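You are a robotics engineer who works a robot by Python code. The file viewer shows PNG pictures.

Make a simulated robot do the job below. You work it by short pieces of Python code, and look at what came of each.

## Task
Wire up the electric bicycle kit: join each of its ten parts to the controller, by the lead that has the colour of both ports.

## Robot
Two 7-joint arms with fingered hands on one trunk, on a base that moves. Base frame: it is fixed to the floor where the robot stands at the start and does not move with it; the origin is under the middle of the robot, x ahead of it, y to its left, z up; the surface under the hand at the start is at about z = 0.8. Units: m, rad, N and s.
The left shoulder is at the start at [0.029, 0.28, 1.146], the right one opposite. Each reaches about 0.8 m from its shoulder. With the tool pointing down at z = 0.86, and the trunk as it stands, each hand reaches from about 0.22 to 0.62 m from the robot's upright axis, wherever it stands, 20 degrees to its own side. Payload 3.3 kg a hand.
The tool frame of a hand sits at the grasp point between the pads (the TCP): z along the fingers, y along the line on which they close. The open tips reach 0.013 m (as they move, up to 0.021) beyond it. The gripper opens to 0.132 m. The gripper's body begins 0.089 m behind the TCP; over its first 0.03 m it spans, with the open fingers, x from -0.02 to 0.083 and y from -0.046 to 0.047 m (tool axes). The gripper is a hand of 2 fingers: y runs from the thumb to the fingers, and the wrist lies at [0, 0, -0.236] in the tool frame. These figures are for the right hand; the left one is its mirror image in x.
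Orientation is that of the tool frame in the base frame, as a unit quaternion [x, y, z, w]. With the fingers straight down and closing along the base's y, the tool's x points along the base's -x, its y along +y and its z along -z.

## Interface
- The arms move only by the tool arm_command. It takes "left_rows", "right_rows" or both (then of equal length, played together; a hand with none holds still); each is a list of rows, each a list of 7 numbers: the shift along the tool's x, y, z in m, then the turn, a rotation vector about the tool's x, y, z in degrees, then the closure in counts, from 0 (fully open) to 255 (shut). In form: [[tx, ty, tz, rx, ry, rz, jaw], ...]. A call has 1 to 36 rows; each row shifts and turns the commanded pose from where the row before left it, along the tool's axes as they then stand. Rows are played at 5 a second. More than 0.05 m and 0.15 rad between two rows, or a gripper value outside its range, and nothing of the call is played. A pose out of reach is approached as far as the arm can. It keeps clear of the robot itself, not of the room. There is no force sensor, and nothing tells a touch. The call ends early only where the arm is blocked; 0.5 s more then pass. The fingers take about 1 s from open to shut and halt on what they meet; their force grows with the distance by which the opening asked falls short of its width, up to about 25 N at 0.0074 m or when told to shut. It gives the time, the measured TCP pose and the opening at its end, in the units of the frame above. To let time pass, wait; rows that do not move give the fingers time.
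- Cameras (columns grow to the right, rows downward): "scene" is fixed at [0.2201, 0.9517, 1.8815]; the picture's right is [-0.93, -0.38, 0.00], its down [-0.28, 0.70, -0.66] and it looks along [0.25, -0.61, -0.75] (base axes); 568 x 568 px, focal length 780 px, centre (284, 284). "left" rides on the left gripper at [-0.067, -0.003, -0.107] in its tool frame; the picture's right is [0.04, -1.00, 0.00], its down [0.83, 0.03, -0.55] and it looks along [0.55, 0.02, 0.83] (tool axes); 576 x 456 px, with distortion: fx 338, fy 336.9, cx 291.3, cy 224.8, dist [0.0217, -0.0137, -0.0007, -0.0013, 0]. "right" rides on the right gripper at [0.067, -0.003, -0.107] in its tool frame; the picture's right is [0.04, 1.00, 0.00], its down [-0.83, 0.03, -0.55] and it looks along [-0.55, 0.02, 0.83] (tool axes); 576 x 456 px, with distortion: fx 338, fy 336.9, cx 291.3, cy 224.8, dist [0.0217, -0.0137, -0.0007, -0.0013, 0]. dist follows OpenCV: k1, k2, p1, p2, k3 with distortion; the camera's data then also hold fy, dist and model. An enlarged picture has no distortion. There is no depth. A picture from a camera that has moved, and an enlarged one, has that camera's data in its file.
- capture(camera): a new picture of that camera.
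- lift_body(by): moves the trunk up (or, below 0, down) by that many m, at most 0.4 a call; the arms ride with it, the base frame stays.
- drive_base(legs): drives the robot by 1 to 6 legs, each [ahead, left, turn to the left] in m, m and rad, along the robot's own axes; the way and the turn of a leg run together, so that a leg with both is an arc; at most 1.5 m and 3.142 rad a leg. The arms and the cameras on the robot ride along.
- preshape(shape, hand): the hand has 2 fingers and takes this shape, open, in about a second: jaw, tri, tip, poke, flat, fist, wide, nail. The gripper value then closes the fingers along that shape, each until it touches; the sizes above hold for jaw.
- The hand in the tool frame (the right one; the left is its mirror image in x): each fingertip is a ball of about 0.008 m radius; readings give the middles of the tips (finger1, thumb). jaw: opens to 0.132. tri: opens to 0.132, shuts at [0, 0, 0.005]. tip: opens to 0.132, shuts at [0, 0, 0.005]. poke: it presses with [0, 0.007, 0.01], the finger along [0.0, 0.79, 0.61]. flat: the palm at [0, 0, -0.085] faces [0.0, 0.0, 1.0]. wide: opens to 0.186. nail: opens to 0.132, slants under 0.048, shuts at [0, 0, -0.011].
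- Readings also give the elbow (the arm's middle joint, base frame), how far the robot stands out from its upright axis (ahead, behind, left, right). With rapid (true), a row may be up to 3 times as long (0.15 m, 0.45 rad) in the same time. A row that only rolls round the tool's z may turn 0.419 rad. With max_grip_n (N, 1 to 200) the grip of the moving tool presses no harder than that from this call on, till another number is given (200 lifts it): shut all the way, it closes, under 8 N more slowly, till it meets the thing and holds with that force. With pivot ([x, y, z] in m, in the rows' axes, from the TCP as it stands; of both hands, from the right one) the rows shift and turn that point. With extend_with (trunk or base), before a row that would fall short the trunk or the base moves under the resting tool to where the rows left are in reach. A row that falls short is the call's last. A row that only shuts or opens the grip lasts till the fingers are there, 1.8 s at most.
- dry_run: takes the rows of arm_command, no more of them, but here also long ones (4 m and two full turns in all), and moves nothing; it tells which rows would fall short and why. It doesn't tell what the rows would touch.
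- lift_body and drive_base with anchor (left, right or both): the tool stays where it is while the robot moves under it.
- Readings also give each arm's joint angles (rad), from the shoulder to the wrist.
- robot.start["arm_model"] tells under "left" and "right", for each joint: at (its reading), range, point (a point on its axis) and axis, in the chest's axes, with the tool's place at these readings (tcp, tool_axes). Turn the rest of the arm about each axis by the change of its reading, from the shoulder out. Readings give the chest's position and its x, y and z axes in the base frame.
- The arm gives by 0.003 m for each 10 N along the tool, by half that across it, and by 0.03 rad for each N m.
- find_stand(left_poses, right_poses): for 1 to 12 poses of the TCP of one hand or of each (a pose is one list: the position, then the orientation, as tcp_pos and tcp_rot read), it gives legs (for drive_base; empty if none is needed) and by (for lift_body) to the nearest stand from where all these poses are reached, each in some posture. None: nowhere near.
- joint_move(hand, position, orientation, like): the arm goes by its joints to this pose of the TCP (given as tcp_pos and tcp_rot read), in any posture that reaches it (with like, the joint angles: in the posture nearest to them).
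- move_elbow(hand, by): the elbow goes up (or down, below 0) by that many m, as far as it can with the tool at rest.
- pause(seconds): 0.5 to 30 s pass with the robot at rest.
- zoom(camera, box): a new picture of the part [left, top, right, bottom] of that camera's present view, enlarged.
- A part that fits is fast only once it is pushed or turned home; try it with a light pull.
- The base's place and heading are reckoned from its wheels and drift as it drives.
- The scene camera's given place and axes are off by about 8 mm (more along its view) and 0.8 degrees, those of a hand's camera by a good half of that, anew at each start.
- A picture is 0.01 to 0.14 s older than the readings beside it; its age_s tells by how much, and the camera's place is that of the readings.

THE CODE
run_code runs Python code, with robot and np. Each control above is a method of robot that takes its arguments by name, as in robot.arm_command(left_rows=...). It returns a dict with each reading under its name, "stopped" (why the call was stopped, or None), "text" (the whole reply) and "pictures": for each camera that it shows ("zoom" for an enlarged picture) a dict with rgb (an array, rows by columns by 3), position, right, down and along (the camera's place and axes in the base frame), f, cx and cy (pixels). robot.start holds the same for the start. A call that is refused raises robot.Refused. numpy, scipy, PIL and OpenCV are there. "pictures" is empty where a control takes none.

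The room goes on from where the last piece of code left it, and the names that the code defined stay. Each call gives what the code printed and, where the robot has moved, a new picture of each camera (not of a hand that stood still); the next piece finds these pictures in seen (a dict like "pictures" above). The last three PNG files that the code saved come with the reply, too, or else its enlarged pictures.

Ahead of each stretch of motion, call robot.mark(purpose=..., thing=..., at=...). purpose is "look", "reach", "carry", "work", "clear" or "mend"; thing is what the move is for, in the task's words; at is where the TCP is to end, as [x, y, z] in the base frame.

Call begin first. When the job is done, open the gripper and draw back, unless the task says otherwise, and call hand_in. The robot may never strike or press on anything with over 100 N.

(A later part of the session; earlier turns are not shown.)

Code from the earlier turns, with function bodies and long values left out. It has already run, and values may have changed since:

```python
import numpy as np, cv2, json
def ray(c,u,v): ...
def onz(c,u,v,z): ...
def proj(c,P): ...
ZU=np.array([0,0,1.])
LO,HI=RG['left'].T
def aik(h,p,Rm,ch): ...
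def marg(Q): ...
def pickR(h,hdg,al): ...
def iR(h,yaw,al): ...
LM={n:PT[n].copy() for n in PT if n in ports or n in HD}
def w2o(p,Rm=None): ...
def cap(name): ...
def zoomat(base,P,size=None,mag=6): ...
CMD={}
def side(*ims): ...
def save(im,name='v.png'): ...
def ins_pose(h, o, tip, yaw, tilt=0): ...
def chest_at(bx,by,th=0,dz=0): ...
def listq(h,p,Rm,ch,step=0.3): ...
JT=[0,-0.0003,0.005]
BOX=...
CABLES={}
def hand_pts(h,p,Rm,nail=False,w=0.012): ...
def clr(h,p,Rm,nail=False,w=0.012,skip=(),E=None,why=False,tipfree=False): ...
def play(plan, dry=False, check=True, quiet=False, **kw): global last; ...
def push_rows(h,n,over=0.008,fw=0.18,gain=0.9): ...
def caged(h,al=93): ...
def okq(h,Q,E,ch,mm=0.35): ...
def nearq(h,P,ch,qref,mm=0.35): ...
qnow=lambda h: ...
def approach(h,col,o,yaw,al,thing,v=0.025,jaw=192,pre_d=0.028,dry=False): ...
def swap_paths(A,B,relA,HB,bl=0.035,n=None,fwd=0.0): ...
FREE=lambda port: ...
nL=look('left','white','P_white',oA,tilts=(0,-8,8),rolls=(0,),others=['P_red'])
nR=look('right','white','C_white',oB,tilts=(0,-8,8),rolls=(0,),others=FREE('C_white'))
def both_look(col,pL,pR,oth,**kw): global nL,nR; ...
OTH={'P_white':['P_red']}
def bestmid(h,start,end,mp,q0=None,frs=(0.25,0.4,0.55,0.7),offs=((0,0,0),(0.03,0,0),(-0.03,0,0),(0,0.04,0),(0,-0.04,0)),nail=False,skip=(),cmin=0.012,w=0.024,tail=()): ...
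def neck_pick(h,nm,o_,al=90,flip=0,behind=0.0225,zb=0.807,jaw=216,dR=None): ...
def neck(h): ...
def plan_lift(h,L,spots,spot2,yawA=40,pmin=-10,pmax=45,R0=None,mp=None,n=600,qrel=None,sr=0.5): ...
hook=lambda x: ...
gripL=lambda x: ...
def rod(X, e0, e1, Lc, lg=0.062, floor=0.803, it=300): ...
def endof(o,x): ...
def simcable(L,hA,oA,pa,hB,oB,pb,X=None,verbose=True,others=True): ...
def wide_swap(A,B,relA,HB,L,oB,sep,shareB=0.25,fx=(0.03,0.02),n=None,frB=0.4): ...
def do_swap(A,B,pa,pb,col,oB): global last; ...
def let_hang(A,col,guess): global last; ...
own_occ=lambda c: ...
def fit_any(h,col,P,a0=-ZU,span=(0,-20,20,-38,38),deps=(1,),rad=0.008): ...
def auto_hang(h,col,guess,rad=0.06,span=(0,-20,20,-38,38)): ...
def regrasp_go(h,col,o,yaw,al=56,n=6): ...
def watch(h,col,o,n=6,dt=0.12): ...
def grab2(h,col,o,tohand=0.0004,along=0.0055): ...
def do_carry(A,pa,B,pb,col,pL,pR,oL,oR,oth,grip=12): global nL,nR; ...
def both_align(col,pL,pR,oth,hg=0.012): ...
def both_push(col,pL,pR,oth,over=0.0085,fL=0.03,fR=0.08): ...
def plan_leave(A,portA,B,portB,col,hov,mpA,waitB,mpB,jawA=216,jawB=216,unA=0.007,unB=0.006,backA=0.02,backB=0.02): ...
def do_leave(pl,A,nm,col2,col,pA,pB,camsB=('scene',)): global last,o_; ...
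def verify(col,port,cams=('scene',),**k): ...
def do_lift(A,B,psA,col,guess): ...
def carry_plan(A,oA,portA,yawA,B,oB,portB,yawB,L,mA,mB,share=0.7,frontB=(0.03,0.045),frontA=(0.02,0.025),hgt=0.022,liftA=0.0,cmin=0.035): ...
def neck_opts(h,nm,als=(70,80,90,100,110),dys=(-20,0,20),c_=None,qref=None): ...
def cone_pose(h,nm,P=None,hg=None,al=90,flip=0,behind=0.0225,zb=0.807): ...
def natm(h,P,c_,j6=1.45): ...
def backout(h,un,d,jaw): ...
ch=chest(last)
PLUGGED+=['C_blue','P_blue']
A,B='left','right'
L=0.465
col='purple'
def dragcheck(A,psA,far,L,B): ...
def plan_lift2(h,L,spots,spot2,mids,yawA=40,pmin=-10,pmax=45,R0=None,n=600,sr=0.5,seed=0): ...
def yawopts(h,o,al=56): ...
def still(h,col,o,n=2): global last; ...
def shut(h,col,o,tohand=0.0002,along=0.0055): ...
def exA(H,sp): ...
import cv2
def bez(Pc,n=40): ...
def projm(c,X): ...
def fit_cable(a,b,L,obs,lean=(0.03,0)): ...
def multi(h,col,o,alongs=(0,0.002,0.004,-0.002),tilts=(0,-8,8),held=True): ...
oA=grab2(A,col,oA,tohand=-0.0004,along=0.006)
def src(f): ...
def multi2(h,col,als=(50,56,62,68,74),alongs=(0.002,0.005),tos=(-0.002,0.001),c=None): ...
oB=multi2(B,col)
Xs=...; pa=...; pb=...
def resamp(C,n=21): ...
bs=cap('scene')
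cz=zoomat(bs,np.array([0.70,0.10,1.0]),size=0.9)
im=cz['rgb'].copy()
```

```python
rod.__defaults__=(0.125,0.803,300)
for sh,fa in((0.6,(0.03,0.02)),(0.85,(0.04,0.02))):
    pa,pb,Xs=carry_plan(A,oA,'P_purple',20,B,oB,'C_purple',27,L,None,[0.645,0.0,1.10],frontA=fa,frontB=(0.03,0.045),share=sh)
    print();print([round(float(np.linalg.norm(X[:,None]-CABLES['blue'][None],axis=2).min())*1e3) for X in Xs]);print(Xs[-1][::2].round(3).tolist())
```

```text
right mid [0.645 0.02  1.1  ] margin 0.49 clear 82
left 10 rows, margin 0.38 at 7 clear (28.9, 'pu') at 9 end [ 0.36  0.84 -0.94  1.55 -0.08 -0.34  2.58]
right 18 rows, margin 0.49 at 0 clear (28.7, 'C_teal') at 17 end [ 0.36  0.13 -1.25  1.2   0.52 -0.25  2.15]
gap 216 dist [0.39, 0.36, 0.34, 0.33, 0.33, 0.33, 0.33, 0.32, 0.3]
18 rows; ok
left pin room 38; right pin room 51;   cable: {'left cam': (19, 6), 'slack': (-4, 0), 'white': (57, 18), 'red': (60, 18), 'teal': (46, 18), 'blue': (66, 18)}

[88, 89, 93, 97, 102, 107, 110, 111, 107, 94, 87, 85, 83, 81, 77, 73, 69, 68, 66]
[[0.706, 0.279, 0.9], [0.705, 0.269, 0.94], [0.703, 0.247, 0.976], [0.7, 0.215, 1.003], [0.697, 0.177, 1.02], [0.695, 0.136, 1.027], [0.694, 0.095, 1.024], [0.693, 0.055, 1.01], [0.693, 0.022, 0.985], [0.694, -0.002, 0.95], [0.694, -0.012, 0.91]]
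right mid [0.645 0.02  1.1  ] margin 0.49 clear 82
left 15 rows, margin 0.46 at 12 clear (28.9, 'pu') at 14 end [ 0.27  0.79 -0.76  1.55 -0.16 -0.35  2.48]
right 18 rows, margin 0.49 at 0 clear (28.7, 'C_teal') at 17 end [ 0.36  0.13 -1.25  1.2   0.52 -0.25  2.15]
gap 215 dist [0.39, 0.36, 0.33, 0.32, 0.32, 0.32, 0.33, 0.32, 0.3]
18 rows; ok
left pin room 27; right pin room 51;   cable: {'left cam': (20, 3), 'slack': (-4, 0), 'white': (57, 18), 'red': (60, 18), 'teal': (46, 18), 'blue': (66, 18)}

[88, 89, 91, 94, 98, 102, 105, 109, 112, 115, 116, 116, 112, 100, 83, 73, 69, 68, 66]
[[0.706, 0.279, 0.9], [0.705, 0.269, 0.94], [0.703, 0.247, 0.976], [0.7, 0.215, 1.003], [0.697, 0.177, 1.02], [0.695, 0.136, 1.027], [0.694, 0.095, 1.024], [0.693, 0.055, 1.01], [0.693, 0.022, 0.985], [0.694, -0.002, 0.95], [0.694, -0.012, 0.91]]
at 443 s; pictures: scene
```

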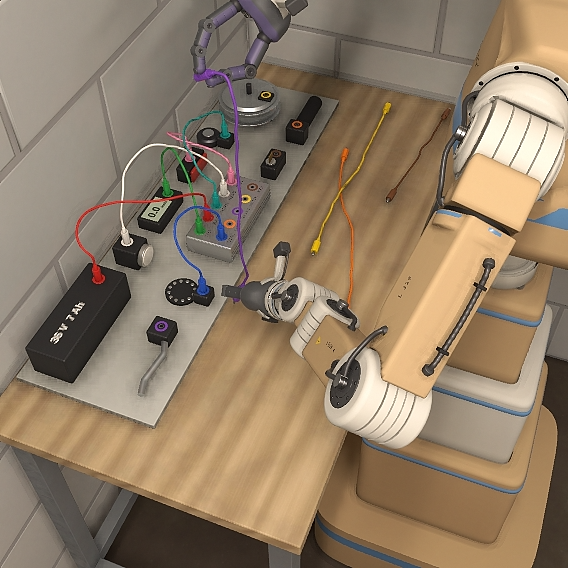

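```python
pa,pb,Xs=carry_plan(A,oA,'P_purple',20,B,oB,'C_purple',27,L,None,[0.645,0.0,1.10],frontA=(0.03,0.02),frontB=(0.03,0.045),share=0.7)
OTH.update({'P_purple':[],'C_purple':['C_orange','C_yellow','C_brown']})
do_carry(A,pa,B,pb,col,'P_purple','C_purple',oA,oB,OTH,grip=14)
```

```text
right mid [0.645 0.02  1.1  ] margin 0.49 clear 82
left 12 rows, margin 0.42 at 9 clear (28.9, 'pu') at 11 end [ 0.31  0.82 -0.85  1.55 -0.12 -0.34  2.53]
right 18 rows, margin 0.49 at 0 clear (28.7, 'C_teal') at 17 end [ 0.36  0.13 -1.25  1.2   0.52 -0.25  2.15]
gap 216 dist [0.39, 0.36, 0.34, 0.33, 0.33, 0.33, 0.33, 0.32, 0.3]
18 rows; ok
left pin room 33; right pin room 51;   cable: {'left cam': (21, 3), 'slack': (-4, 0), 'white': (57, 18), 'red': (60, 18), 'teal': (46, 18), 'blue': (67, 18)}
left t 447.5 p [0.7059, 0.2782, 0.8862] err mm/mrad [ 2.4 -0.6  3. ] [ 1. -4.  0.] w 0.0088 marg 0.41 stop None
right t 447.5 p [0.6887, -0.0162, 0.8907] err mm/mrad [ 0.7 -2.1 -2.9] [-2.  1.  1.] w 0.0065 marg 0.50 stop None
left along 3.1 tohand 2.1 side 1.0 mm; alpha 53.0 sidetilt -0.4 roll -4.0; n 109/128 rms 0.07
  P_purple ring n 127, view shift [1.2 0.5 0.5] (1 rings); tip xy [2.6 0.9], face height 22.6, tilt [-0.9 -1. ], scene edges 74, depth fix 0.6
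right along 4.9 tohand -1.4 side 0.8 mm; alpha 70.4 sidetilt 1.4 roll -0.9; n 98/117 rms 0.09
  C_purple ring n 145, view shift [ 0.  -0.  -1.5] (2 rings); tip xy [ 1.  -1.6], face height 19.6, tilt [0.3 0.2], scene edges 78, depth fix -0.1
at 448 s; pictures: scene, right, left, v.png
```

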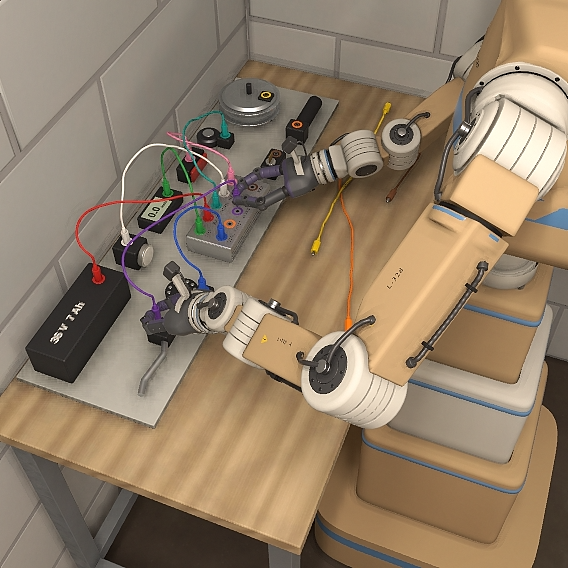

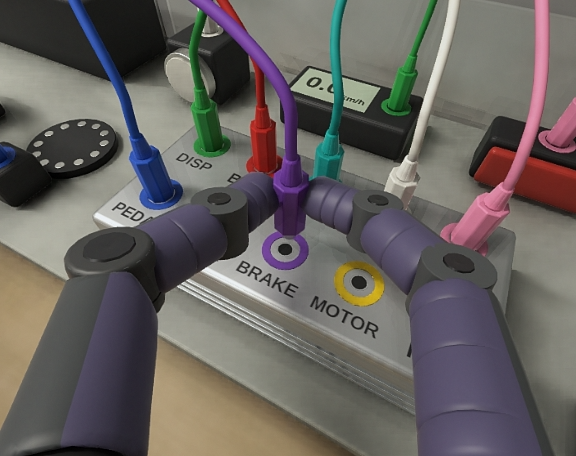

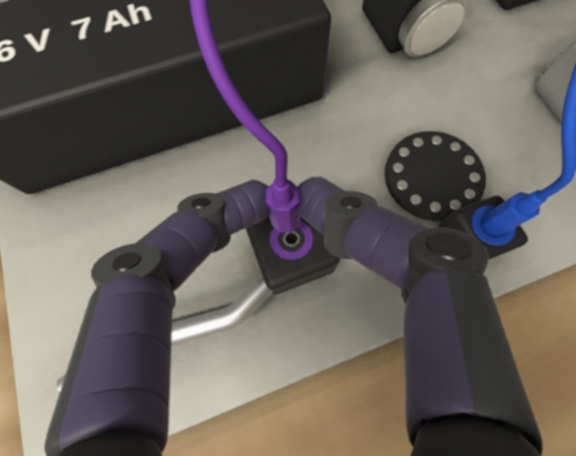

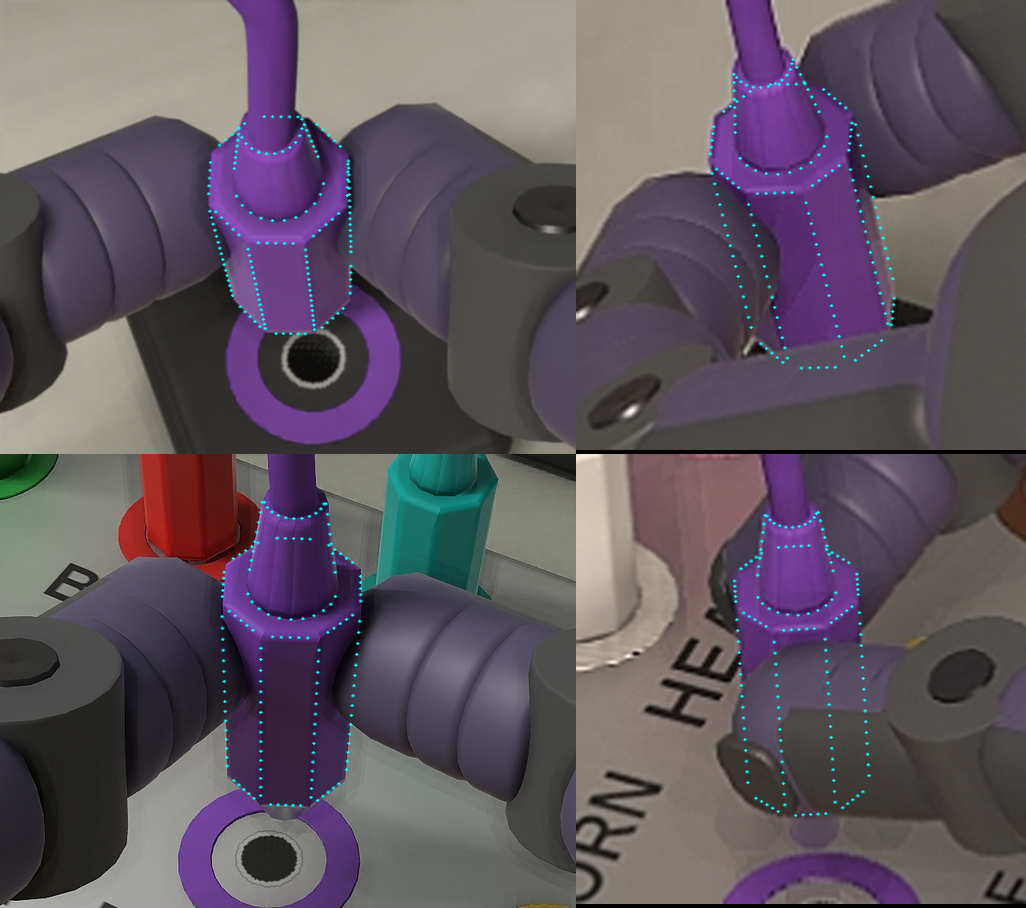

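```python
both_align(col,'P_purple','C_purple',OTH)
```

```text
left room when home (6.5, 'pu')
right room when home (12.0, 'ctl')
left t 448.7 p [0.7032, 0.2763, 0.8737] err mm/mrad [ 2.7 -1.2  1.1] [-4. -7. -5.] w 0.0088 marg 0.46 stop None
right t 448.7 p [0.6885, -0.0156, 0.8824] err mm/mrad [ 1.4 -3.3 -3.6] [-1. -4. -6.] w 0.0065 marg 0.47 stop None
left along 3.3 tohand 2.1 side 1.0 mm; alpha 53.2 sidetilt -0.5 roll -4.0; n 104/128 rms 0.08
  P_purple ring n 84, view shift [ 1.9 -0.4 -0.8] (1 rings); tip xy [-1.3 -0.4], face height 11.4, tilt [ 0.  -0.2], scene edges 89, depth fix -0.0
right along 5.0 tohand -1.5 side 0.8 mm; alpha 70.4 sidetilt 1.3 roll -0.7; n 96/117 rms 0.09
  C_purple ring n 66, view shift [-0.5  1.3 -1.5] (2 rings); tip xy [-0.  -0.3], face height 11.1, tilt [0.4 0.3], scene edges 79, depth fix -0.6
at 449 s; pictures: scene, right, left, v.png
```

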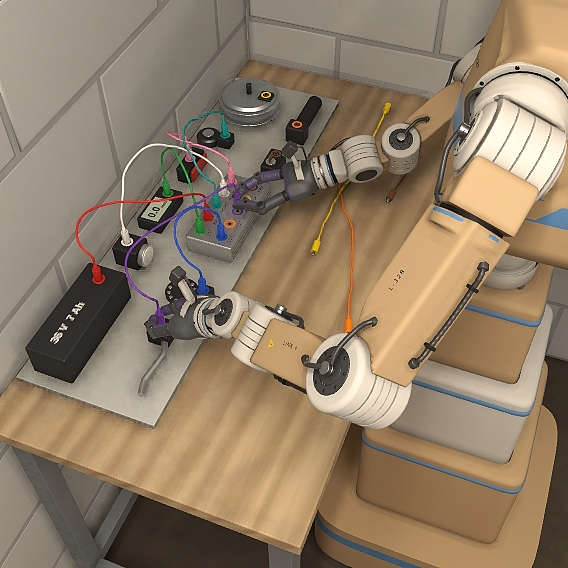

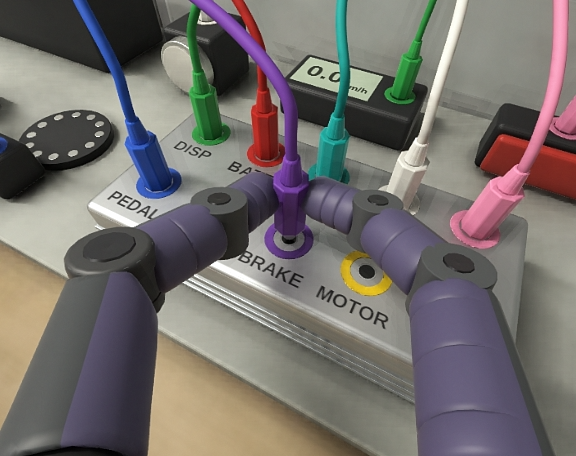

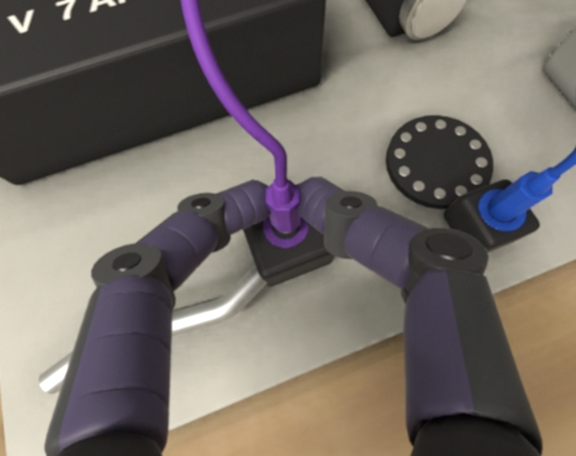

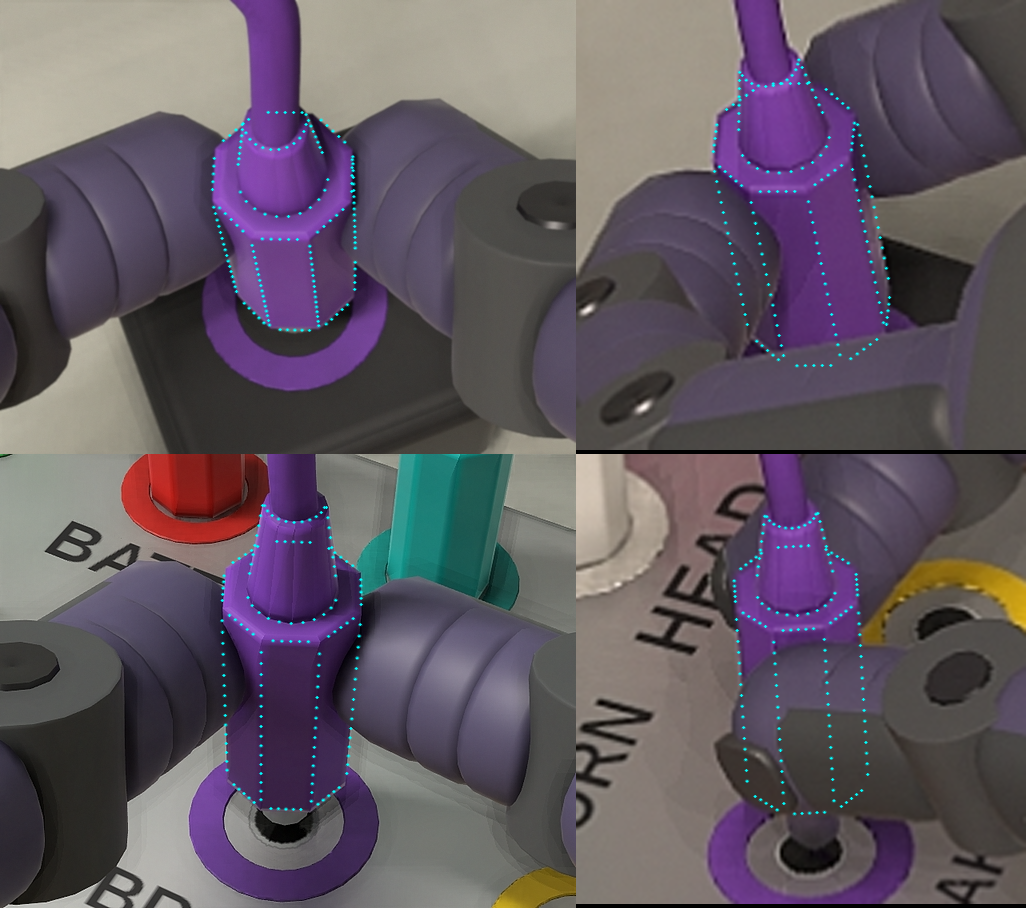

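```python
nL['tip'][:2]*=0.8
rl,rr=push_rows('left',nL,0.0085,0.03),push_rows('right',nR,0.0085,0.08)
play({'left':(rl[:4],None),'right':(rr[:4],None)},check=False,max_grip_n=14)
play({'left':(rl[4:],None),'right':(rr[4:],None)},check=False,max_grip_n=25)
both_look(col,'P_purple','C_purple',OTH)
```

```text
left t 449.9 p [0.7045, 0.2777, 0.868] err mm/mrad [ 3.1 -0.   3.8] [ -3. -12.  -0.] w 0.0084 marg 0.47 stop None
right t 449.9 p [0.6874, -0.0139, 0.8778] err mm/mrad [ 0.2 -1.8 -0.1] [ 3. -6. -3.] w 0.0065 marg 0.46 stop None
left t 451.1 p [0.7038, 0.2765, 0.8615] err mm/mrad [ 2.  -1.1  8.8] [ -4. -16.   2.] w 0.0088 marg 0.49 stop None
right t 451.1 p [0.6893, -0.0129, 0.8706] err mm/mrad [ 1.3 -1.2  4.2] [  5. -12.  -8.] w 0.007 marg 0.43 stop None
left along 1.8 tohand 2.6 side 1.0 mm; alpha 55.0 sidetilt -0.1 roll -2.6; n 109/125 rms 0.07
  P_purple ring n 54, view shift [1.5 0.1 1.3] (1 rings); tip xy [-0.  -0.1], face height 0.0, tilt [-1.2  0.7], scene edges 87, depth fix 2.1
right along 3.8 tohand -0.7 side 1.3 mm; alpha 72.2 sidetilt 1.8 roll -0.4; n 98/123 rms 0.11
  C_purple ring n 42, view shift [0. 0. 0.] (0 rings); tip xy [ 0.4 -1.8], face height 0.0, tilt [-1.1 -0.9], scene edges 64, depth fix 0.8
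at 451 s; pictures: scene, right, left, v.png
```

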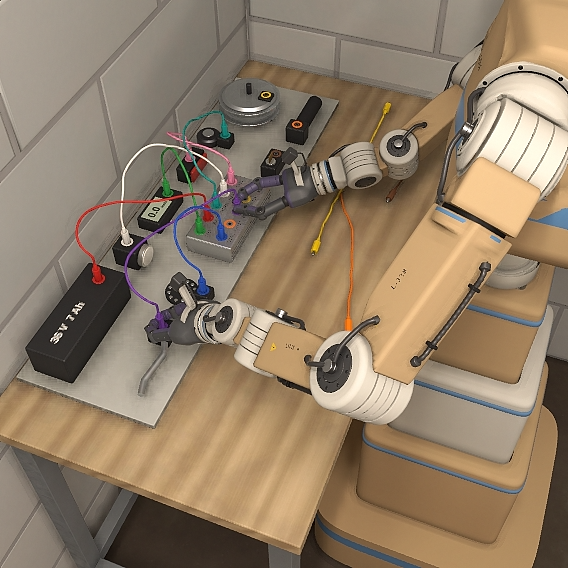

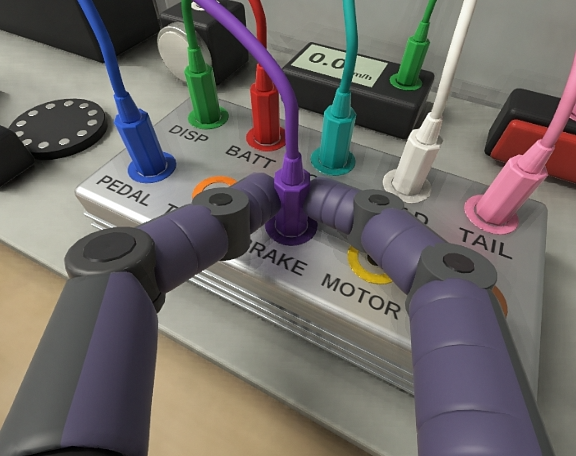

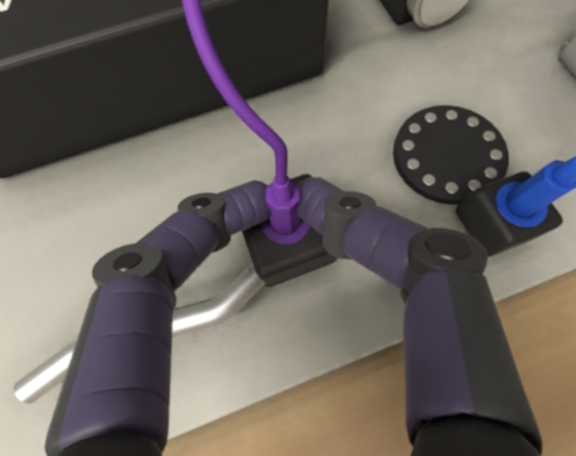

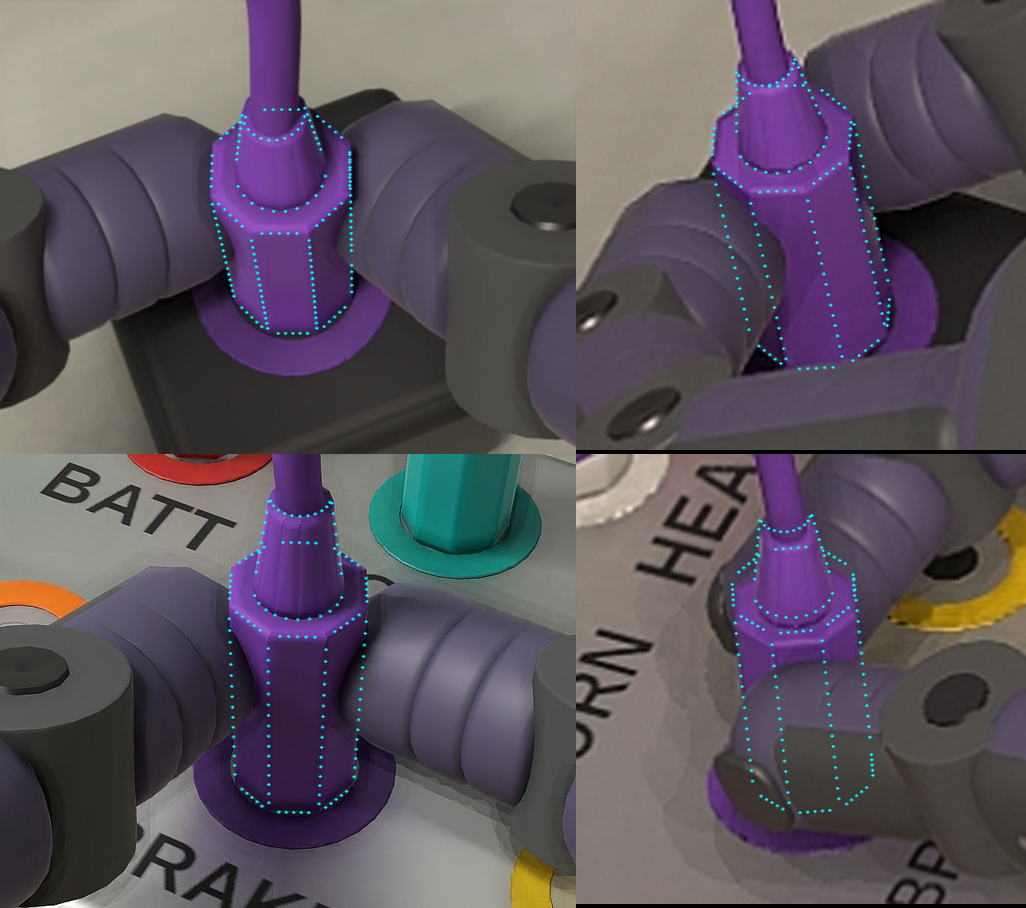

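```python
PLUGGED+=['C_purple','P_purple']
bs=cap('scene')
CABLES['purple']=fit_cable('C_purple','P_purple',0.465,[(bs,[(235,185),(228,183),(215,190),(200,203),(180,216),(155,228),(135,240),(127,258),(129,280),(140,297),(156,306)]),(cap('left'),[(280,150),(250,120),(222,90),(200,50),(191,5)])])
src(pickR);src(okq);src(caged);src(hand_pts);print(LO.round(2),HI.round(2))
def pick_tab(h,nm,flips,als,stances):
    for fl in flips:
        for al in als:
            pk=cone_pose(h,nm,al=al,flip=fl);o=[]
            for by,dz in stances:
                c_=chest_at(0.207,by,0,dz);Q,E=aik(h,*pk,c_)
                if len(Q)==0: o.append('   .    ');continue
                k=(Q[:,6]>0.3)&(np.abs(Q[:,5])<1.3)&((E[:,1]>-0.475) if h=='right' else True)
                if not k.any(): o.append('   .    ');continue
                i=np.where(k,marg(Q),-9).argmax();o.append('%.2f/%.1f'%(marg(Q[i]),Q[i,6]))
            print(h,nm,'flip',fl,'al',al,' '.join(o),clr(h,*pk,nail=True,w=0.13,tipfree=True,why=True) if 0 else '')
stances=[(-0.019,0.195),(-0.019,0.30),(-0.09,0.195),(-0.09,0.30)]
pick_tab('left','brownL',(-30,-15,0),(100,115,130),stances)
pick_tab('right','brownR',(-20,0,20),(70,85,100),stances)
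pick_tab('right','brownL',(160,180,200),(85,100),stances)
```

```text
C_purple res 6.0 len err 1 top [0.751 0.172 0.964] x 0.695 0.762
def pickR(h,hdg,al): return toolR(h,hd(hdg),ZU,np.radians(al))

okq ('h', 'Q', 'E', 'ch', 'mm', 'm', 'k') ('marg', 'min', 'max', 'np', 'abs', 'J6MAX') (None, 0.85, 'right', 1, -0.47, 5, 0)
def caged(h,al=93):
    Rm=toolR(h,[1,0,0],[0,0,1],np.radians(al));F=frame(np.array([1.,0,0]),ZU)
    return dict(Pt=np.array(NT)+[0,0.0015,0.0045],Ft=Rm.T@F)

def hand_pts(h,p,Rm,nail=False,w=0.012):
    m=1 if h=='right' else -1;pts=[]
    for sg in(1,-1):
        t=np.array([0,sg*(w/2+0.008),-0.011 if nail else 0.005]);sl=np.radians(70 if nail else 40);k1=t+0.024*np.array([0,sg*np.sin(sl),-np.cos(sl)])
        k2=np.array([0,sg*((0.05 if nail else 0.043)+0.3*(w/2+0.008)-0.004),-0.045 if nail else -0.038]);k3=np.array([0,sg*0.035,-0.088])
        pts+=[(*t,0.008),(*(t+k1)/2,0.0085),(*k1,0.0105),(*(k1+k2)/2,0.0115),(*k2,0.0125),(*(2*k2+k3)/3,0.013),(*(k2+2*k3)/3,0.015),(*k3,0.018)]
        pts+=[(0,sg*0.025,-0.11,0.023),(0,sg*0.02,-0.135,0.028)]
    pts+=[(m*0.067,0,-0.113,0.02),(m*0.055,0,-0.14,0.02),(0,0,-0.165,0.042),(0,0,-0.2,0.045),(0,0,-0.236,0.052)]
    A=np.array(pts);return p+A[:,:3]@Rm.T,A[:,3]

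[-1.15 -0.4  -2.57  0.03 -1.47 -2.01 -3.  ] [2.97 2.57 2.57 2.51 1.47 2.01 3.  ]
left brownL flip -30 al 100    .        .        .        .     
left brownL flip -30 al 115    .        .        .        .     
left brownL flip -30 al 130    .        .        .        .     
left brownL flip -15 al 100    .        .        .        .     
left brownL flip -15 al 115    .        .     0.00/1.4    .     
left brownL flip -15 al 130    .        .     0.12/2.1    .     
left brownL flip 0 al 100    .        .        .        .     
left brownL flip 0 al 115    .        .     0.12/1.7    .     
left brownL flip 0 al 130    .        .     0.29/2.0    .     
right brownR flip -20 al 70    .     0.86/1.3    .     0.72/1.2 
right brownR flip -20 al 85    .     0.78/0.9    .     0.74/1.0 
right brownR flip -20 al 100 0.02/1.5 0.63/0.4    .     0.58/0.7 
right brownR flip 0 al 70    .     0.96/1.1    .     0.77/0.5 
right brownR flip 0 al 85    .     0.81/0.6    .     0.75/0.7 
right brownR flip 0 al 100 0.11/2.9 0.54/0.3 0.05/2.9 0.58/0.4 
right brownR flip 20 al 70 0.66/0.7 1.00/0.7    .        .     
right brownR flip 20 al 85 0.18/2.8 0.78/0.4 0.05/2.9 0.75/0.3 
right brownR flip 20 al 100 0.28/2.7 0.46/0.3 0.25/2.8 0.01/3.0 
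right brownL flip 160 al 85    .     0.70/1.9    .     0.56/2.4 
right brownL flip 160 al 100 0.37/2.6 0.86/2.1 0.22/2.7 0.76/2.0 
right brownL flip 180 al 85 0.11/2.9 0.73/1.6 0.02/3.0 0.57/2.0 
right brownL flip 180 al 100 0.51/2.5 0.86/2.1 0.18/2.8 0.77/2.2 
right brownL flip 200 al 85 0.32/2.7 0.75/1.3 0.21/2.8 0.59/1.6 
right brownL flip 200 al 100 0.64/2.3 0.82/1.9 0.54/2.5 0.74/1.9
at 451 s; pictures: none, as the robot has not moved
```

```python
def ins_tab2(h,port,yaws,als,stances,plugged,bx=0.207,th=0):
    keep=list(PLUGGED);PLUGGED[:]=plugged
    for yaw in yaws:
        for al in als:
            Rm=iR(h,yaw,al);tp=w2o(LM[port]+[0,0,0.0185]-Rm@JT,Rm);o=[]
            for by,dz in stances:
                c_=chest_at(bx,by,th,dz);Q,E=aik(h,*tp,c_);k=(Q[:,6]>0.8)&(Q[:,2]<0.1)&(Q[:,0]<1.4)&(np.abs(Q[:,5])<1.4)&((E[:,1]>-0.475) if h=='right' else True) if len(Q) else []
                o.append('%.2f'%marg(Q[k]).max() if np.any(k) else ' .  ')
            print(h,port,'yaw %3d'%yaw,'al',al,' '.join(o),clr(h,*tp,why=True))
    PLUGGED[:]=keep
stances=[(-0.019,0.195),(-0.019,0.27),(-0.06,0.195),(-0.06,0.27),(-0.09,0.195),(-0.09,0.24),(-0.09,0.27),(-0.09,0.30)]
print(stances)
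P0=list(PLUGGED)
ins_tab2('left','C_brown',(10,20,30),(55,),stances,P0)
ins_tab2('right','P_brown',(-10,10,30,50),(55,),stances,P0)
ins_tab2('left','C_yellow',(0,8),(48,55,65),stances,P0+['C_brown'])
ins_tab2('right','P_yellow',(-10,5,20),(55,),stances,P0)
ins_tab2('left','C_orange',(0,8),(55,),stances,P0+['C_brown'])
ins_tab2('right','P_orange',(-10,5,20),(55,),stances,P0+['P_brown'])
pick_tab('right','brownR',(-20,0),(75,90),stances)
pick_tab('left','yellowL',(-10,0),(102,115),stances)
pick_tab('right','yellowR',(-10,10),(75,90),stances)
pick_tab('right','orangeR',(-10,10),(90,100),stances)
pick_tab('left','orangeL',(-10,0),(90,102),stances)
cz=zoomat(cap('scene'),LM['P_brown']+[0,0.02,0.01],size=0.1);save(side(cz['rgb']))
```

```text
[(-0.019, 0.195), (-0.019, 0.27), (-0.06, 0.195), (-0.06, 0.27), (-0.09, 0.195), (-0.09, 0.24), (-0.09, 0.27), (-0.09, 0.3)]
left C_brown yaw  10 al 55 0.18  .   0.34  .   0.43 0.33 0.22  .   (10.3, 'ctl')
left C_brown yaw  20 al 55 0.31  .   0.43 0.24 0.42 0.40 0.33 0.08 (10.1, 'C_purple')
left C_brown yaw  30 al 55 0.41 0.08 0.49 0.35 0.61 0.55 0.47 0.29 (3.2, 'C_purple')
right P_brown yaw -10 al 55 0.58 0.45 0.54 0.38 0.50 0.41 0.30  .   (-12.7, 'key')
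right P_brown yaw  10 al 55 0.81 0.71 0.74 0.62 0.69 0.64 0.54 0.45 (-12.7, 'key')
right P_brown yaw  30 al 55 0.89 0.83 0.86 0.77 0.82 0.76 0.72 0.62 (-4.6, 'key')
right P_brown yaw  50 al 55 0.90 0.75 0.92 0.78 0.81 0.83 0.76 0.39 (-1.6, 'key')
left C_yellow yaw   0 al 48 0.21  .   0.36 0.16 0.45 0.37 0.28 0.10 (-1.4, 'C_purple')
left C_yellow yaw   0 al 55 0.17  .   0.33  .   0.42 0.33 0.22  .   (-0.1, 'C_purple')
left C_yellow yaw   0 al 65 0.07  .   0.24  .   0.34 0.20  .    .   (0.4, 'C_purple')
left C_yellow yaw   8 al 48 0.31 0.05 0.45 0.29 0.53 0.45 0.39 0.28 (-5.9, 'C_purple')
left C_yellow yaw   8 al 55 0.29  .   0.43 0.22 0.53 0.44 0.35 0.03 (-4.7, 'C_purple')
left C_yellow yaw   8 al 65 0.21  .   0.37  .   0.43 0.30 0.08  .   (-3.1, 'C_purple')
right P_yellow yaw -10 al 55 0.69 0.63 0.61 0.54 0.58 0.57 0.54 0.33 (8.8, 'motor')
right P_yellow yaw   5 al 55 0.83 0.77 0.78 0.71 0.75 0.74 0.69 0.52 (8.8, 'motor')
right P_yellow yaw  20 al 55 0.91 0.53 0.89 0.66 0.78 0.81 0.72  .   (8.8, 'motor')
left C_orange yaw   0 al 55 0.43 0.23 0.55 0.34 0.53 0.44 0.39 0.28 (0.0, 'C_blue')
left C_orange yaw   8 al 55 0.53 0.36 0.51 0.47 0.64 0.64 0.54 0.47 (-4.5, 'C_blue')
right P_orange yaw -10 al 55 0.81 0.71 0.69 0.65 0.61 0.66 0.55 0.47 (8.6, 'or')
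right P_orange yaw   5 al 55 0.85 0.83 0.86 0.79 0.79 0.80 0.74 0.67 (8.6, 'or')
right P_orange yaw  20 al 55 0.90 0.89 0.89 0.86 0.77 0.80 0.83 0.78 (8.6, 'or')
right brownR flip -20 al 75    .     0.77/1.1    .     0.73/1.3    .        .        .     0.77/1.1 
right brownR flip -20 al 90    .     0.62/0.7    .     0.62/0.9    .     0.38/1.1 0.62/1.0 0.74/1.1 
right brownR flip 0 al 75 0.02/1.6 0.86/0.9    .     0.80/0.9    .        .     0.72/0.7 0.79/0.6 
right brownR flip 0 al 90 0.03/3.0 0.62/0.3    .     0.62/0.5    .     0.38/0.7 0.62/0.7 0.74/0.7 
left yellowL flip -10 al 102 0.23/1.9    .     0.39/2.2 0.21/1.1 0.49/2.4 0.42/2.0 0.33/1.5 0.18/0.7 
left yellowL flip -10 al 115 0.41/2.2 0.08/2.6 0.55/2.2 0.30/2.3 0.65/2.2 0.55/2.0 0.43/2.0 0.19/2.5 
left yellowL flip 0 al 102 0.26/2.3 0.05/0.9 0.42/2.3 0.25/1.5 0.48/2.5 0.45/2.0 0.37/1.9 0.24/1.1 
left yellowL flip 0 al 115 0.47/2.3 0.21/2.3 0.60/2.3 0.41/2.0 0.67/2.3 0.61/2.1 0.52/2.0 0.36/2.3 
right yellowR flip -10 al 75 0.50/2.4 0.84/0.9 0.18/2.7 0.81/1.0 0.07/2.8 0.54/1.3 0.78/1.1 0.75/1.2 
right yellowR flip -10 al 90 0.10/1.2 0.76/0.5    .     0.72/0.7    .     0.58/0.8 0.70/0.8 0.76/0.8 
right yellowR flip 10 al 75 0.34/0.9 0.89/0.6 0.18/1.3 0.86/0.7    .     0.15/2.4 0.81/0.7 0.84/1.0 
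right yellowR flip 10 al 90 0.10/0.8 0.74/1.6    .     0.72/0.3    .     0.58/0.5 0.70/0.4 0.76/0.5 
right orangeR flip -10 al 90 0.53/2.5 0.66/2.2 0.46/2.5 0.59/1.4 0.44/2.6 0.54/2.4 0.54/1.6 0.43/1.2 
right orangeR flip -10 al 100 0.66/2.3 0.74/2.1 0.62/2.4 0.72/2.2 0.58/2.4 0.68/2.3 0.66/2.1 0.50/2.2 
right orangeR flip 10 al 90 0.54/2.1 0.66/1.9 0.54/2.2 0.59/1.0 0.51/2.3 0.57/2.1 0.54/1.2 0.43/0.8 
right orangeR flip 10 al 100 0.62/2.0 0.70/1.8 0.62/2.1 0.65/1.8 0.60/2.1 0.64/2.0 0.57/1.7 0.37/0.4 
left orangeL flip -10 al 90 0.23/2.8 0.62/1.5 0.30/2.7 0.68/1.3 0.36/2.6 0.54/2.4 0.70/1.2 0.77/1.3 
left orangeL flip -10 al 102 0.54/2.5 0.74/2.1 0.61/2.4 0.78/2.1 0.66/2.3 0.74/2.1 0.80/2.0 0.86/1.9 
left orangeL flip 0 al 90 0.14/2.9 0.62/1.7 0.19/2.8 0.68/1.5 0.26/2.7 0.46/2.5 0.70/1.3 0.77/1.5 
left orangeL flip 0 al 102 0.46/2.5 0.75/2.2 0.54/2.5 0.81/2.2 0.60/2.4 0.75/2.3 0.83/2.2 0.90/2.0
at 451 s; pictures: v.png
```

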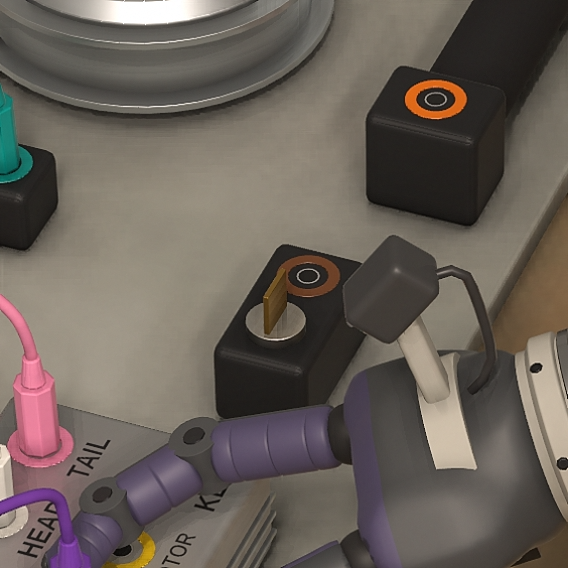

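```python
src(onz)
def hitz(c,u,v,z): d=ray(c,u,v);return c['p']+d*(z-c['p'][2])/d[2]
print('port',hitz(cz,308,275,0.844).round(4),LM['P_brown'].round(4))
for z_ in(0.846,0.848):
    k0=hitz(cz,268,335,z_);print(z_,'disc',hitz(cz,276,320,z_).round(4),'key foot',k0.round(4),'far foot',hitz(cz,286,309,z_).round(4))
    d=ray(cz,267,292);t=((k0-cz['p'])[:2]@d[:2])/(d[:2]@d[:2]);print('  top',(cz['p']+d*t).round(4))
for fl,al in((0,90),(0,80),(15,85),(-15,85)):
    pk=cone_pose('right','brownL',al=al,flip=fl);print('flip',fl,'al',al,pk[0].round(3),pk[1][:,2].round(2),pk[1][:,0].round(2));listq('right',*pk,ch,step=0.45)
print(qnow('right').round(2))
```

```text
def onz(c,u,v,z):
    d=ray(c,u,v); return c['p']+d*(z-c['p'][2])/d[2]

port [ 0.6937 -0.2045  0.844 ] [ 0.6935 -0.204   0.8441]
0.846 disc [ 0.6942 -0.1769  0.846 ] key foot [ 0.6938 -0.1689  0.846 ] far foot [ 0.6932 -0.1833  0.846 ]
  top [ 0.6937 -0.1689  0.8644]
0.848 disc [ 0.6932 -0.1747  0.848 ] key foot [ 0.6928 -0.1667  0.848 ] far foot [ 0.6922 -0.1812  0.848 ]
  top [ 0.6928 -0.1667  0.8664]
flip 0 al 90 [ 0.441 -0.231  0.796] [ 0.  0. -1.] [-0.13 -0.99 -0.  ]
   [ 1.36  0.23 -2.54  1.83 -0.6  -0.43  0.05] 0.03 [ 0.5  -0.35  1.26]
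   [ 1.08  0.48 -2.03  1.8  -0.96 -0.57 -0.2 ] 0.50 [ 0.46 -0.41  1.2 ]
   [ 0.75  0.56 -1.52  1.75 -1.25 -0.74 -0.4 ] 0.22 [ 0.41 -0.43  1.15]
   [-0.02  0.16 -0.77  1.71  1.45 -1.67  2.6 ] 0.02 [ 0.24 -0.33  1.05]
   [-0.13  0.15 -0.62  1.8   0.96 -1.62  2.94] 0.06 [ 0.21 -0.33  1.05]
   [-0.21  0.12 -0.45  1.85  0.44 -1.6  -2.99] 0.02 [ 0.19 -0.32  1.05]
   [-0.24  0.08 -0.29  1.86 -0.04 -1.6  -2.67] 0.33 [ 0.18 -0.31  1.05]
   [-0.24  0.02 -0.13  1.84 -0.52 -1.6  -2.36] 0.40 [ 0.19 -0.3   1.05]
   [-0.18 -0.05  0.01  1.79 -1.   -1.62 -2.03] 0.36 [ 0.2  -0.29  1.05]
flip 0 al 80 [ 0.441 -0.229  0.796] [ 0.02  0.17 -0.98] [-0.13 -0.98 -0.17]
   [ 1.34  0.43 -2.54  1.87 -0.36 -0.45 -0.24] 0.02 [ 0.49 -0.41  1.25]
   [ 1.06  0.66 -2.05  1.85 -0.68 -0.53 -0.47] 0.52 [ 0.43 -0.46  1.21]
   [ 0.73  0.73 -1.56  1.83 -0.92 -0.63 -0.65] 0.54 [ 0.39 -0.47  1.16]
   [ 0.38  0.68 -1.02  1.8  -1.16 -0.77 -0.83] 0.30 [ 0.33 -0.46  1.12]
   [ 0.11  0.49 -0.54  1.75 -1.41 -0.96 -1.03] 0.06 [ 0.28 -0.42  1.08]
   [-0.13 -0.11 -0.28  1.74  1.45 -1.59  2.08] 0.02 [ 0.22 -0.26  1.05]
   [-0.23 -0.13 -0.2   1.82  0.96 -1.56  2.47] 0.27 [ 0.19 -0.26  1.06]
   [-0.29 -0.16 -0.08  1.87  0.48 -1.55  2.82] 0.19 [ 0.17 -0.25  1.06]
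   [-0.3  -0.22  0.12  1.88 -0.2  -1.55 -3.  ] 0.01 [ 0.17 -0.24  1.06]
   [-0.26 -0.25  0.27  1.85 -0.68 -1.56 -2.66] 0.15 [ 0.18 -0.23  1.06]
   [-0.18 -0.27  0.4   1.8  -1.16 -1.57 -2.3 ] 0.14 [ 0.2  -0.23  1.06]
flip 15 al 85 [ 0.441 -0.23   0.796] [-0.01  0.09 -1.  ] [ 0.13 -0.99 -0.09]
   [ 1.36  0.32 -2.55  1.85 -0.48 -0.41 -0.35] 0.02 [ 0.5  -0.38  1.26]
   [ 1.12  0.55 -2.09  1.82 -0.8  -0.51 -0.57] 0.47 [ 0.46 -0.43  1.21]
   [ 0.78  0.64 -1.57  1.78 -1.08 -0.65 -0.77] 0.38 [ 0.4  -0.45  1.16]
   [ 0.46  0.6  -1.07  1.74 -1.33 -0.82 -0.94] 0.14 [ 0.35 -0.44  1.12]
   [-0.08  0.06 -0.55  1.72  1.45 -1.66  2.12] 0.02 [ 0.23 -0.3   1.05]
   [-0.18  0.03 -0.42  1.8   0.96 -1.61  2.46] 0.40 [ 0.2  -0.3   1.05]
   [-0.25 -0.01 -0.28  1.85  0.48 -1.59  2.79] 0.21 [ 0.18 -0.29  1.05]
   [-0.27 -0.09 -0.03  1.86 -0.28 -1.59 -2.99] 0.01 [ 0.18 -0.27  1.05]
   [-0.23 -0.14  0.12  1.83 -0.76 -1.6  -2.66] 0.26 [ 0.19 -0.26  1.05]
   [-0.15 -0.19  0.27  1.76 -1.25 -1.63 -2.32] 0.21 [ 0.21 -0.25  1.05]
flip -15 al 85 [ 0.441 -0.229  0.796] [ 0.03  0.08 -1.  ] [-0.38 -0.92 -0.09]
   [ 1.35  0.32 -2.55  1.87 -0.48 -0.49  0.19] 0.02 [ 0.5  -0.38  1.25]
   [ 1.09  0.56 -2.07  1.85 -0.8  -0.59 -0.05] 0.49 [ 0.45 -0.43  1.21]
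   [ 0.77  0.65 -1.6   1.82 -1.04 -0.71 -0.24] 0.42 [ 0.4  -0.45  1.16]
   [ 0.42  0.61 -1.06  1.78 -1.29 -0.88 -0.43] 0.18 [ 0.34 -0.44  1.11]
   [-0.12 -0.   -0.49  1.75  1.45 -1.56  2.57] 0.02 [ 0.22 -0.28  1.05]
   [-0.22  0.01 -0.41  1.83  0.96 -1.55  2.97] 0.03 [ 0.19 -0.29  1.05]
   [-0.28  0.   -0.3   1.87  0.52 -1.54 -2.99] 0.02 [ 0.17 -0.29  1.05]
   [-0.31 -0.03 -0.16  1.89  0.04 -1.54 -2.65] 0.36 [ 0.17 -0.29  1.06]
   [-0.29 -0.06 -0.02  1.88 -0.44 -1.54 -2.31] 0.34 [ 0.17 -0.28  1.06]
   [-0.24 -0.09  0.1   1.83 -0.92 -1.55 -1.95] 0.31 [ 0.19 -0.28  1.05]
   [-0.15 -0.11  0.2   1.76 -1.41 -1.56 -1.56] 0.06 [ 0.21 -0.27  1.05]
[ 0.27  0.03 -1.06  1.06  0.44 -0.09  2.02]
at 451 s; pictures: none, as the robot has not moved
```

```python
BOX['key']=[0.690,0.6965,-0.185,-0.166,0.867];BOX['br']=[0.675,0.712,-0.222,-0.158,0.847]
BN=list(BOX);BX=np.array([BOX[k] for k in BN],float)
stances=[(-0.019,0.195),(-0.019,0.27),(-0.06,0.195),(-0.06,0.27),(-0.075,0.195),(-0.075,0.27)]
ins_tab2('right','P_brown',(30,40,50,60,70),(50,60),stances,P0)
for dz in(0.25,0.28):
  for fl,al in((0,80),(-15,85)):
    pk=cone_pose('right','brownR',al=al,flip=fl);print('dz',dz,'flip',fl,'al',al,pk[0].round(3),clr('right',*pk,nail=True,w=0.132,tipfree=True,why=True));listq('right',*pk,chest_at(0.207,-0.019,0,dz),step=0.5)
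```

```text
right P_brown yaw  30 al 50 0.86 0.82 0.83 0.77 0.81 0.74 (-1.0, 'key')
right P_brown yaw  30 al 60 0.90 0.81 0.87 0.75 0.86 0.73 (-1.0, 'key')
right P_brown yaw  40 al 50 0.90 0.86 0.84 0.80 0.83 0.78 (1.4, 'key')
right P_brown yaw  40 al 60 0.94 0.84 0.90 0.79 0.89 0.76 (1.4, 'key')
right P_brown yaw  50 al 50 0.85 0.82 0.86 0.82 0.86 0.79 (3.8, 'key')
right P_brown yaw  50 al 60 0.95 0.62 0.92 0.67 0.89 0.68 (3.8, 'key')
right P_brown yaw  60 al 50 0.84 0.59 0.84 0.64 0.78 0.64 (6.1, 'key')
right P_brown yaw  60 al 60 0.94  .   0.94  .   0.90  .   (6.1, 'key')
right P_brown yaw  70 al 50 0.85  .   0.85  .   0.84  .   (7.6, 'br')
right P_brown yaw  70 al 60 0.71  .   0.77  .   0.78  .   (7.6, 'br')
dz 0.25 flip 0 al 80 [ 0.412 -0.489  0.796] (4.6, 'table')
   [ 1.16  0.84 -2.55  1.54 -0.4  -0.36  2.42] 0.02 [ 0.41 -0.5   1.29]
   [ 0.87  1.   -2.01  1.52 -0.6  -0.46  2.17] 0.56 [ 0.36 -0.53  1.27]
   [ 0.45  1.04 -1.35  1.49 -0.76 -0.58  1.92] 0.70 [ 0.31 -0.53  1.24]
   [ 0.08  0.95 -0.75  1.47 -0.88 -0.73  1.67] 0.58 [ 0.26 -0.52  1.21]
   [-0.23  0.56  0.06  1.46 -0.92 -1.08  1.05] 0.54 [ 0.2  -0.45  1.15]
   [-0.26  0.32  0.32  1.5  -0.68 -1.24  0.55] 0.72 [ 0.18 -0.4   1.13]
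   [-0.26  0.15  0.41  1.55 -0.28 -1.31  0.04] 0.55 [ 0.18 -0.35  1.11]
   [-0.21  0.03  0.44  1.55  0.2  -1.31 -0.49] 0.43 [ 0.19 -0.32  1.11]
   [-0.09 -0.09  0.53  1.51  0.64 -1.25 -1.03] 0.31 [ 0.23 -0.29  1.1 ]
   [ 0.14 -0.23  0.83  1.46  0.92 -1.08 -1.6 ] 0.17 [ 0.29 -0.25  1.11]
   [ 0.49 -0.32  1.37  1.46  0.92 -0.81 -2.09] 0.08 [ 0.37 -0.23  1.15]
   [ 0.82 -0.26  1.91  1.49  0.76 -0.58 -2.47] 0.14 [ 0.43 -0.25  1.19]
   [ 1.11 -0.04  2.44  1.53  0.48 -0.4  -2.87] 0.12 [ 0.48 -0.31  1.24]
dz 0.25 flip -15 al 85 [ 0.412 -0.488  0.796] (4.7, 'table')
   [ 1.13  0.92 -2.49  1.5  -0.36 -0.25  2.57] 0.08 [ 0.39 -0.52  1.29]
   [ 0.85  1.04 -1.98  1.48 -0.56 -0.33  2.35] 0.59 [ 0.35 -0.54  1.27]
   [ 0.49  1.07 -1.41  1.46 -0.72 -0.42  2.15] 0.74 [ 0.31 -0.54  1.25]
   [ 0.12  0.99 -0.78  1.43 -0.88 -0.57  1.92] 0.58 [ 0.27 -0.53  1.22]
   [-0.15  0.71 -0.1   1.39 -1.04 -0.85  1.54] 0.42 [ 0.22 -0.49  1.17]
   [-0.2   0.34  0.42  1.41 -0.96 -1.2   0.95] 0.50 [ 0.2  -0.41  1.13]
   [-0.18  0.14  0.59  1.48 -0.6  -1.34  0.41] 0.54 [ 0.2  -0.35  1.11]
   [-0.12 -0.03  0.61  1.51  0.2  -1.37 -0.41] 0.37 [ 0.22 -0.31  1.1 ]
   [-0.   -0.1   0.66  1.46  0.68 -1.32 -0.94] 0.30 [ 0.25 -0.29  1.11]
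   [ 0.21 -0.18  0.9   1.4   1.   -1.16 -1.47] 0.22 [ 0.3  -0.27  1.12]
   [ 0.54 -0.23  1.41  1.39  1.04 -0.85 -1.96] 0.17 [ 0.38 -0.26  1.15]
   [ 0.86 -0.15  1.95  1.43  0.88 -0.57 -2.35] 0.25 [ 0.44 -0.28  1.2 ]
   [ 1.12  0.07  2.46  1.48  0.6  -0.35 -2.73] 0.11 [ 0.48 -0.34  1.25]
dz 0.28 flip 0 al 80 [ 0.412 -0.489  0.796] (4.6, 'table')
   [ 1.03  0.78 -2.5   1.38 -0.36 -0.32  2.41] 0.07 [ 0.4  -0.49  1.29]
   [ 0.73  0.93 -1.9   1.36 -0.56 -0.43  2.09] 0.67 [ 0.35 -0.52  1.27]
   [ 0.41  0.95 -1.35  1.34 -0.68 -0.55  1.83] 0.78 [ 0.31 -0.52  1.25]
   [ 0.11  0.88 -0.82  1.32 -0.76 -0.69  1.57] 0.70 [ 0.27 -0.51  1.23]
   [-0.16  0.64 -0.18  1.32 -0.76 -0.94  1.08] 0.70 [ 0.22 -0.47  1.19]
   [-0.24  0.39  0.17  1.36 -0.56 -1.11  0.56] 0.79 [ 0.19 -0.41  1.16]
   [-0.23  0.18  0.35  1.4  -0.2  -1.2   0.02] 0.58 [ 0.19 -0.36  1.14]
   [-0.16  0.02  0.46  1.4   0.2  -1.2  -0.51] 0.42 [ 0.21 -0.32  1.14]
   [-0.02 -0.13  0.65  1.36  0.56 -1.11 -1.05] 0.28 [ 0.25 -0.28  1.14]
   [ 0.22 -0.25  1.01  1.32  0.76 -0.94 -1.57] 0.15 [ 0.31 -0.25  1.15]
   [ 0.54 -0.28  1.54  1.32  0.76 -0.69 -2.06] 0.12 [ 0.38 -0.25  1.18]
   [ 0.85 -0.17  2.11  1.35  0.6  -0.46 -2.51] 0.23 [ 0.44 -0.27  1.22]
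dz 0.28 flip -15 al 85 [ 0.412 -0.488  0.796] (4.7, 'table')
   [ 1.04  0.82 -2.51  1.35 -0.28 -0.19  2.61] 0.05 [ 0.4 -0.5  1.3]
   [ 0.73  0.96 -1.9   1.32 -0.52 -0.29  2.29] 0.67 [ 0.35 -0.52  1.28]
   [ 0.4   0.98 -1.31  1.3  -0.68 -0.41  2.04] 0.78 [ 0.31 -0.52  1.26]
   [ 0.11  0.9  -0.77  1.27 -0.8  -0.56  1.79] 0.66 [ 0.27 -0.51  1.23]
   [-0.18  0.49  0.13  1.26 -0.84 -0.99  1.08] 0.62 [ 0.21 -0.44  1.17]
   [-0.19  0.25  0.43  1.31 -0.6  -1.17  0.57] 0.66 [ 0.2  -0.38  1.15]
   [-0.15  0.08  0.56  1.36 -0.2  -1.25  0.03] 0.48 [ 0.21 -0.34  1.14]
   [-0.06 -0.04  0.65  1.36  0.24 -1.25 -0.49] 0.36 [ 0.23 -0.31  1.13]
   [ 0.1  -0.14  0.82  1.3   0.64 -1.16 -1.03] 0.26 [ 0.28 -0.28  1.14]
   [ 0.68 -0.17  1.76  1.26  0.84 -0.64 -2.06] 0.23 [ 0.41 -0.28  1.2 ]
   [ 0.96  0.01  2.32  1.3   0.64 -0.37 -2.51] 0.25 [ 0.45 -0.32  1.24]
at 451 s; pictures: none, as the robot has not moved
```

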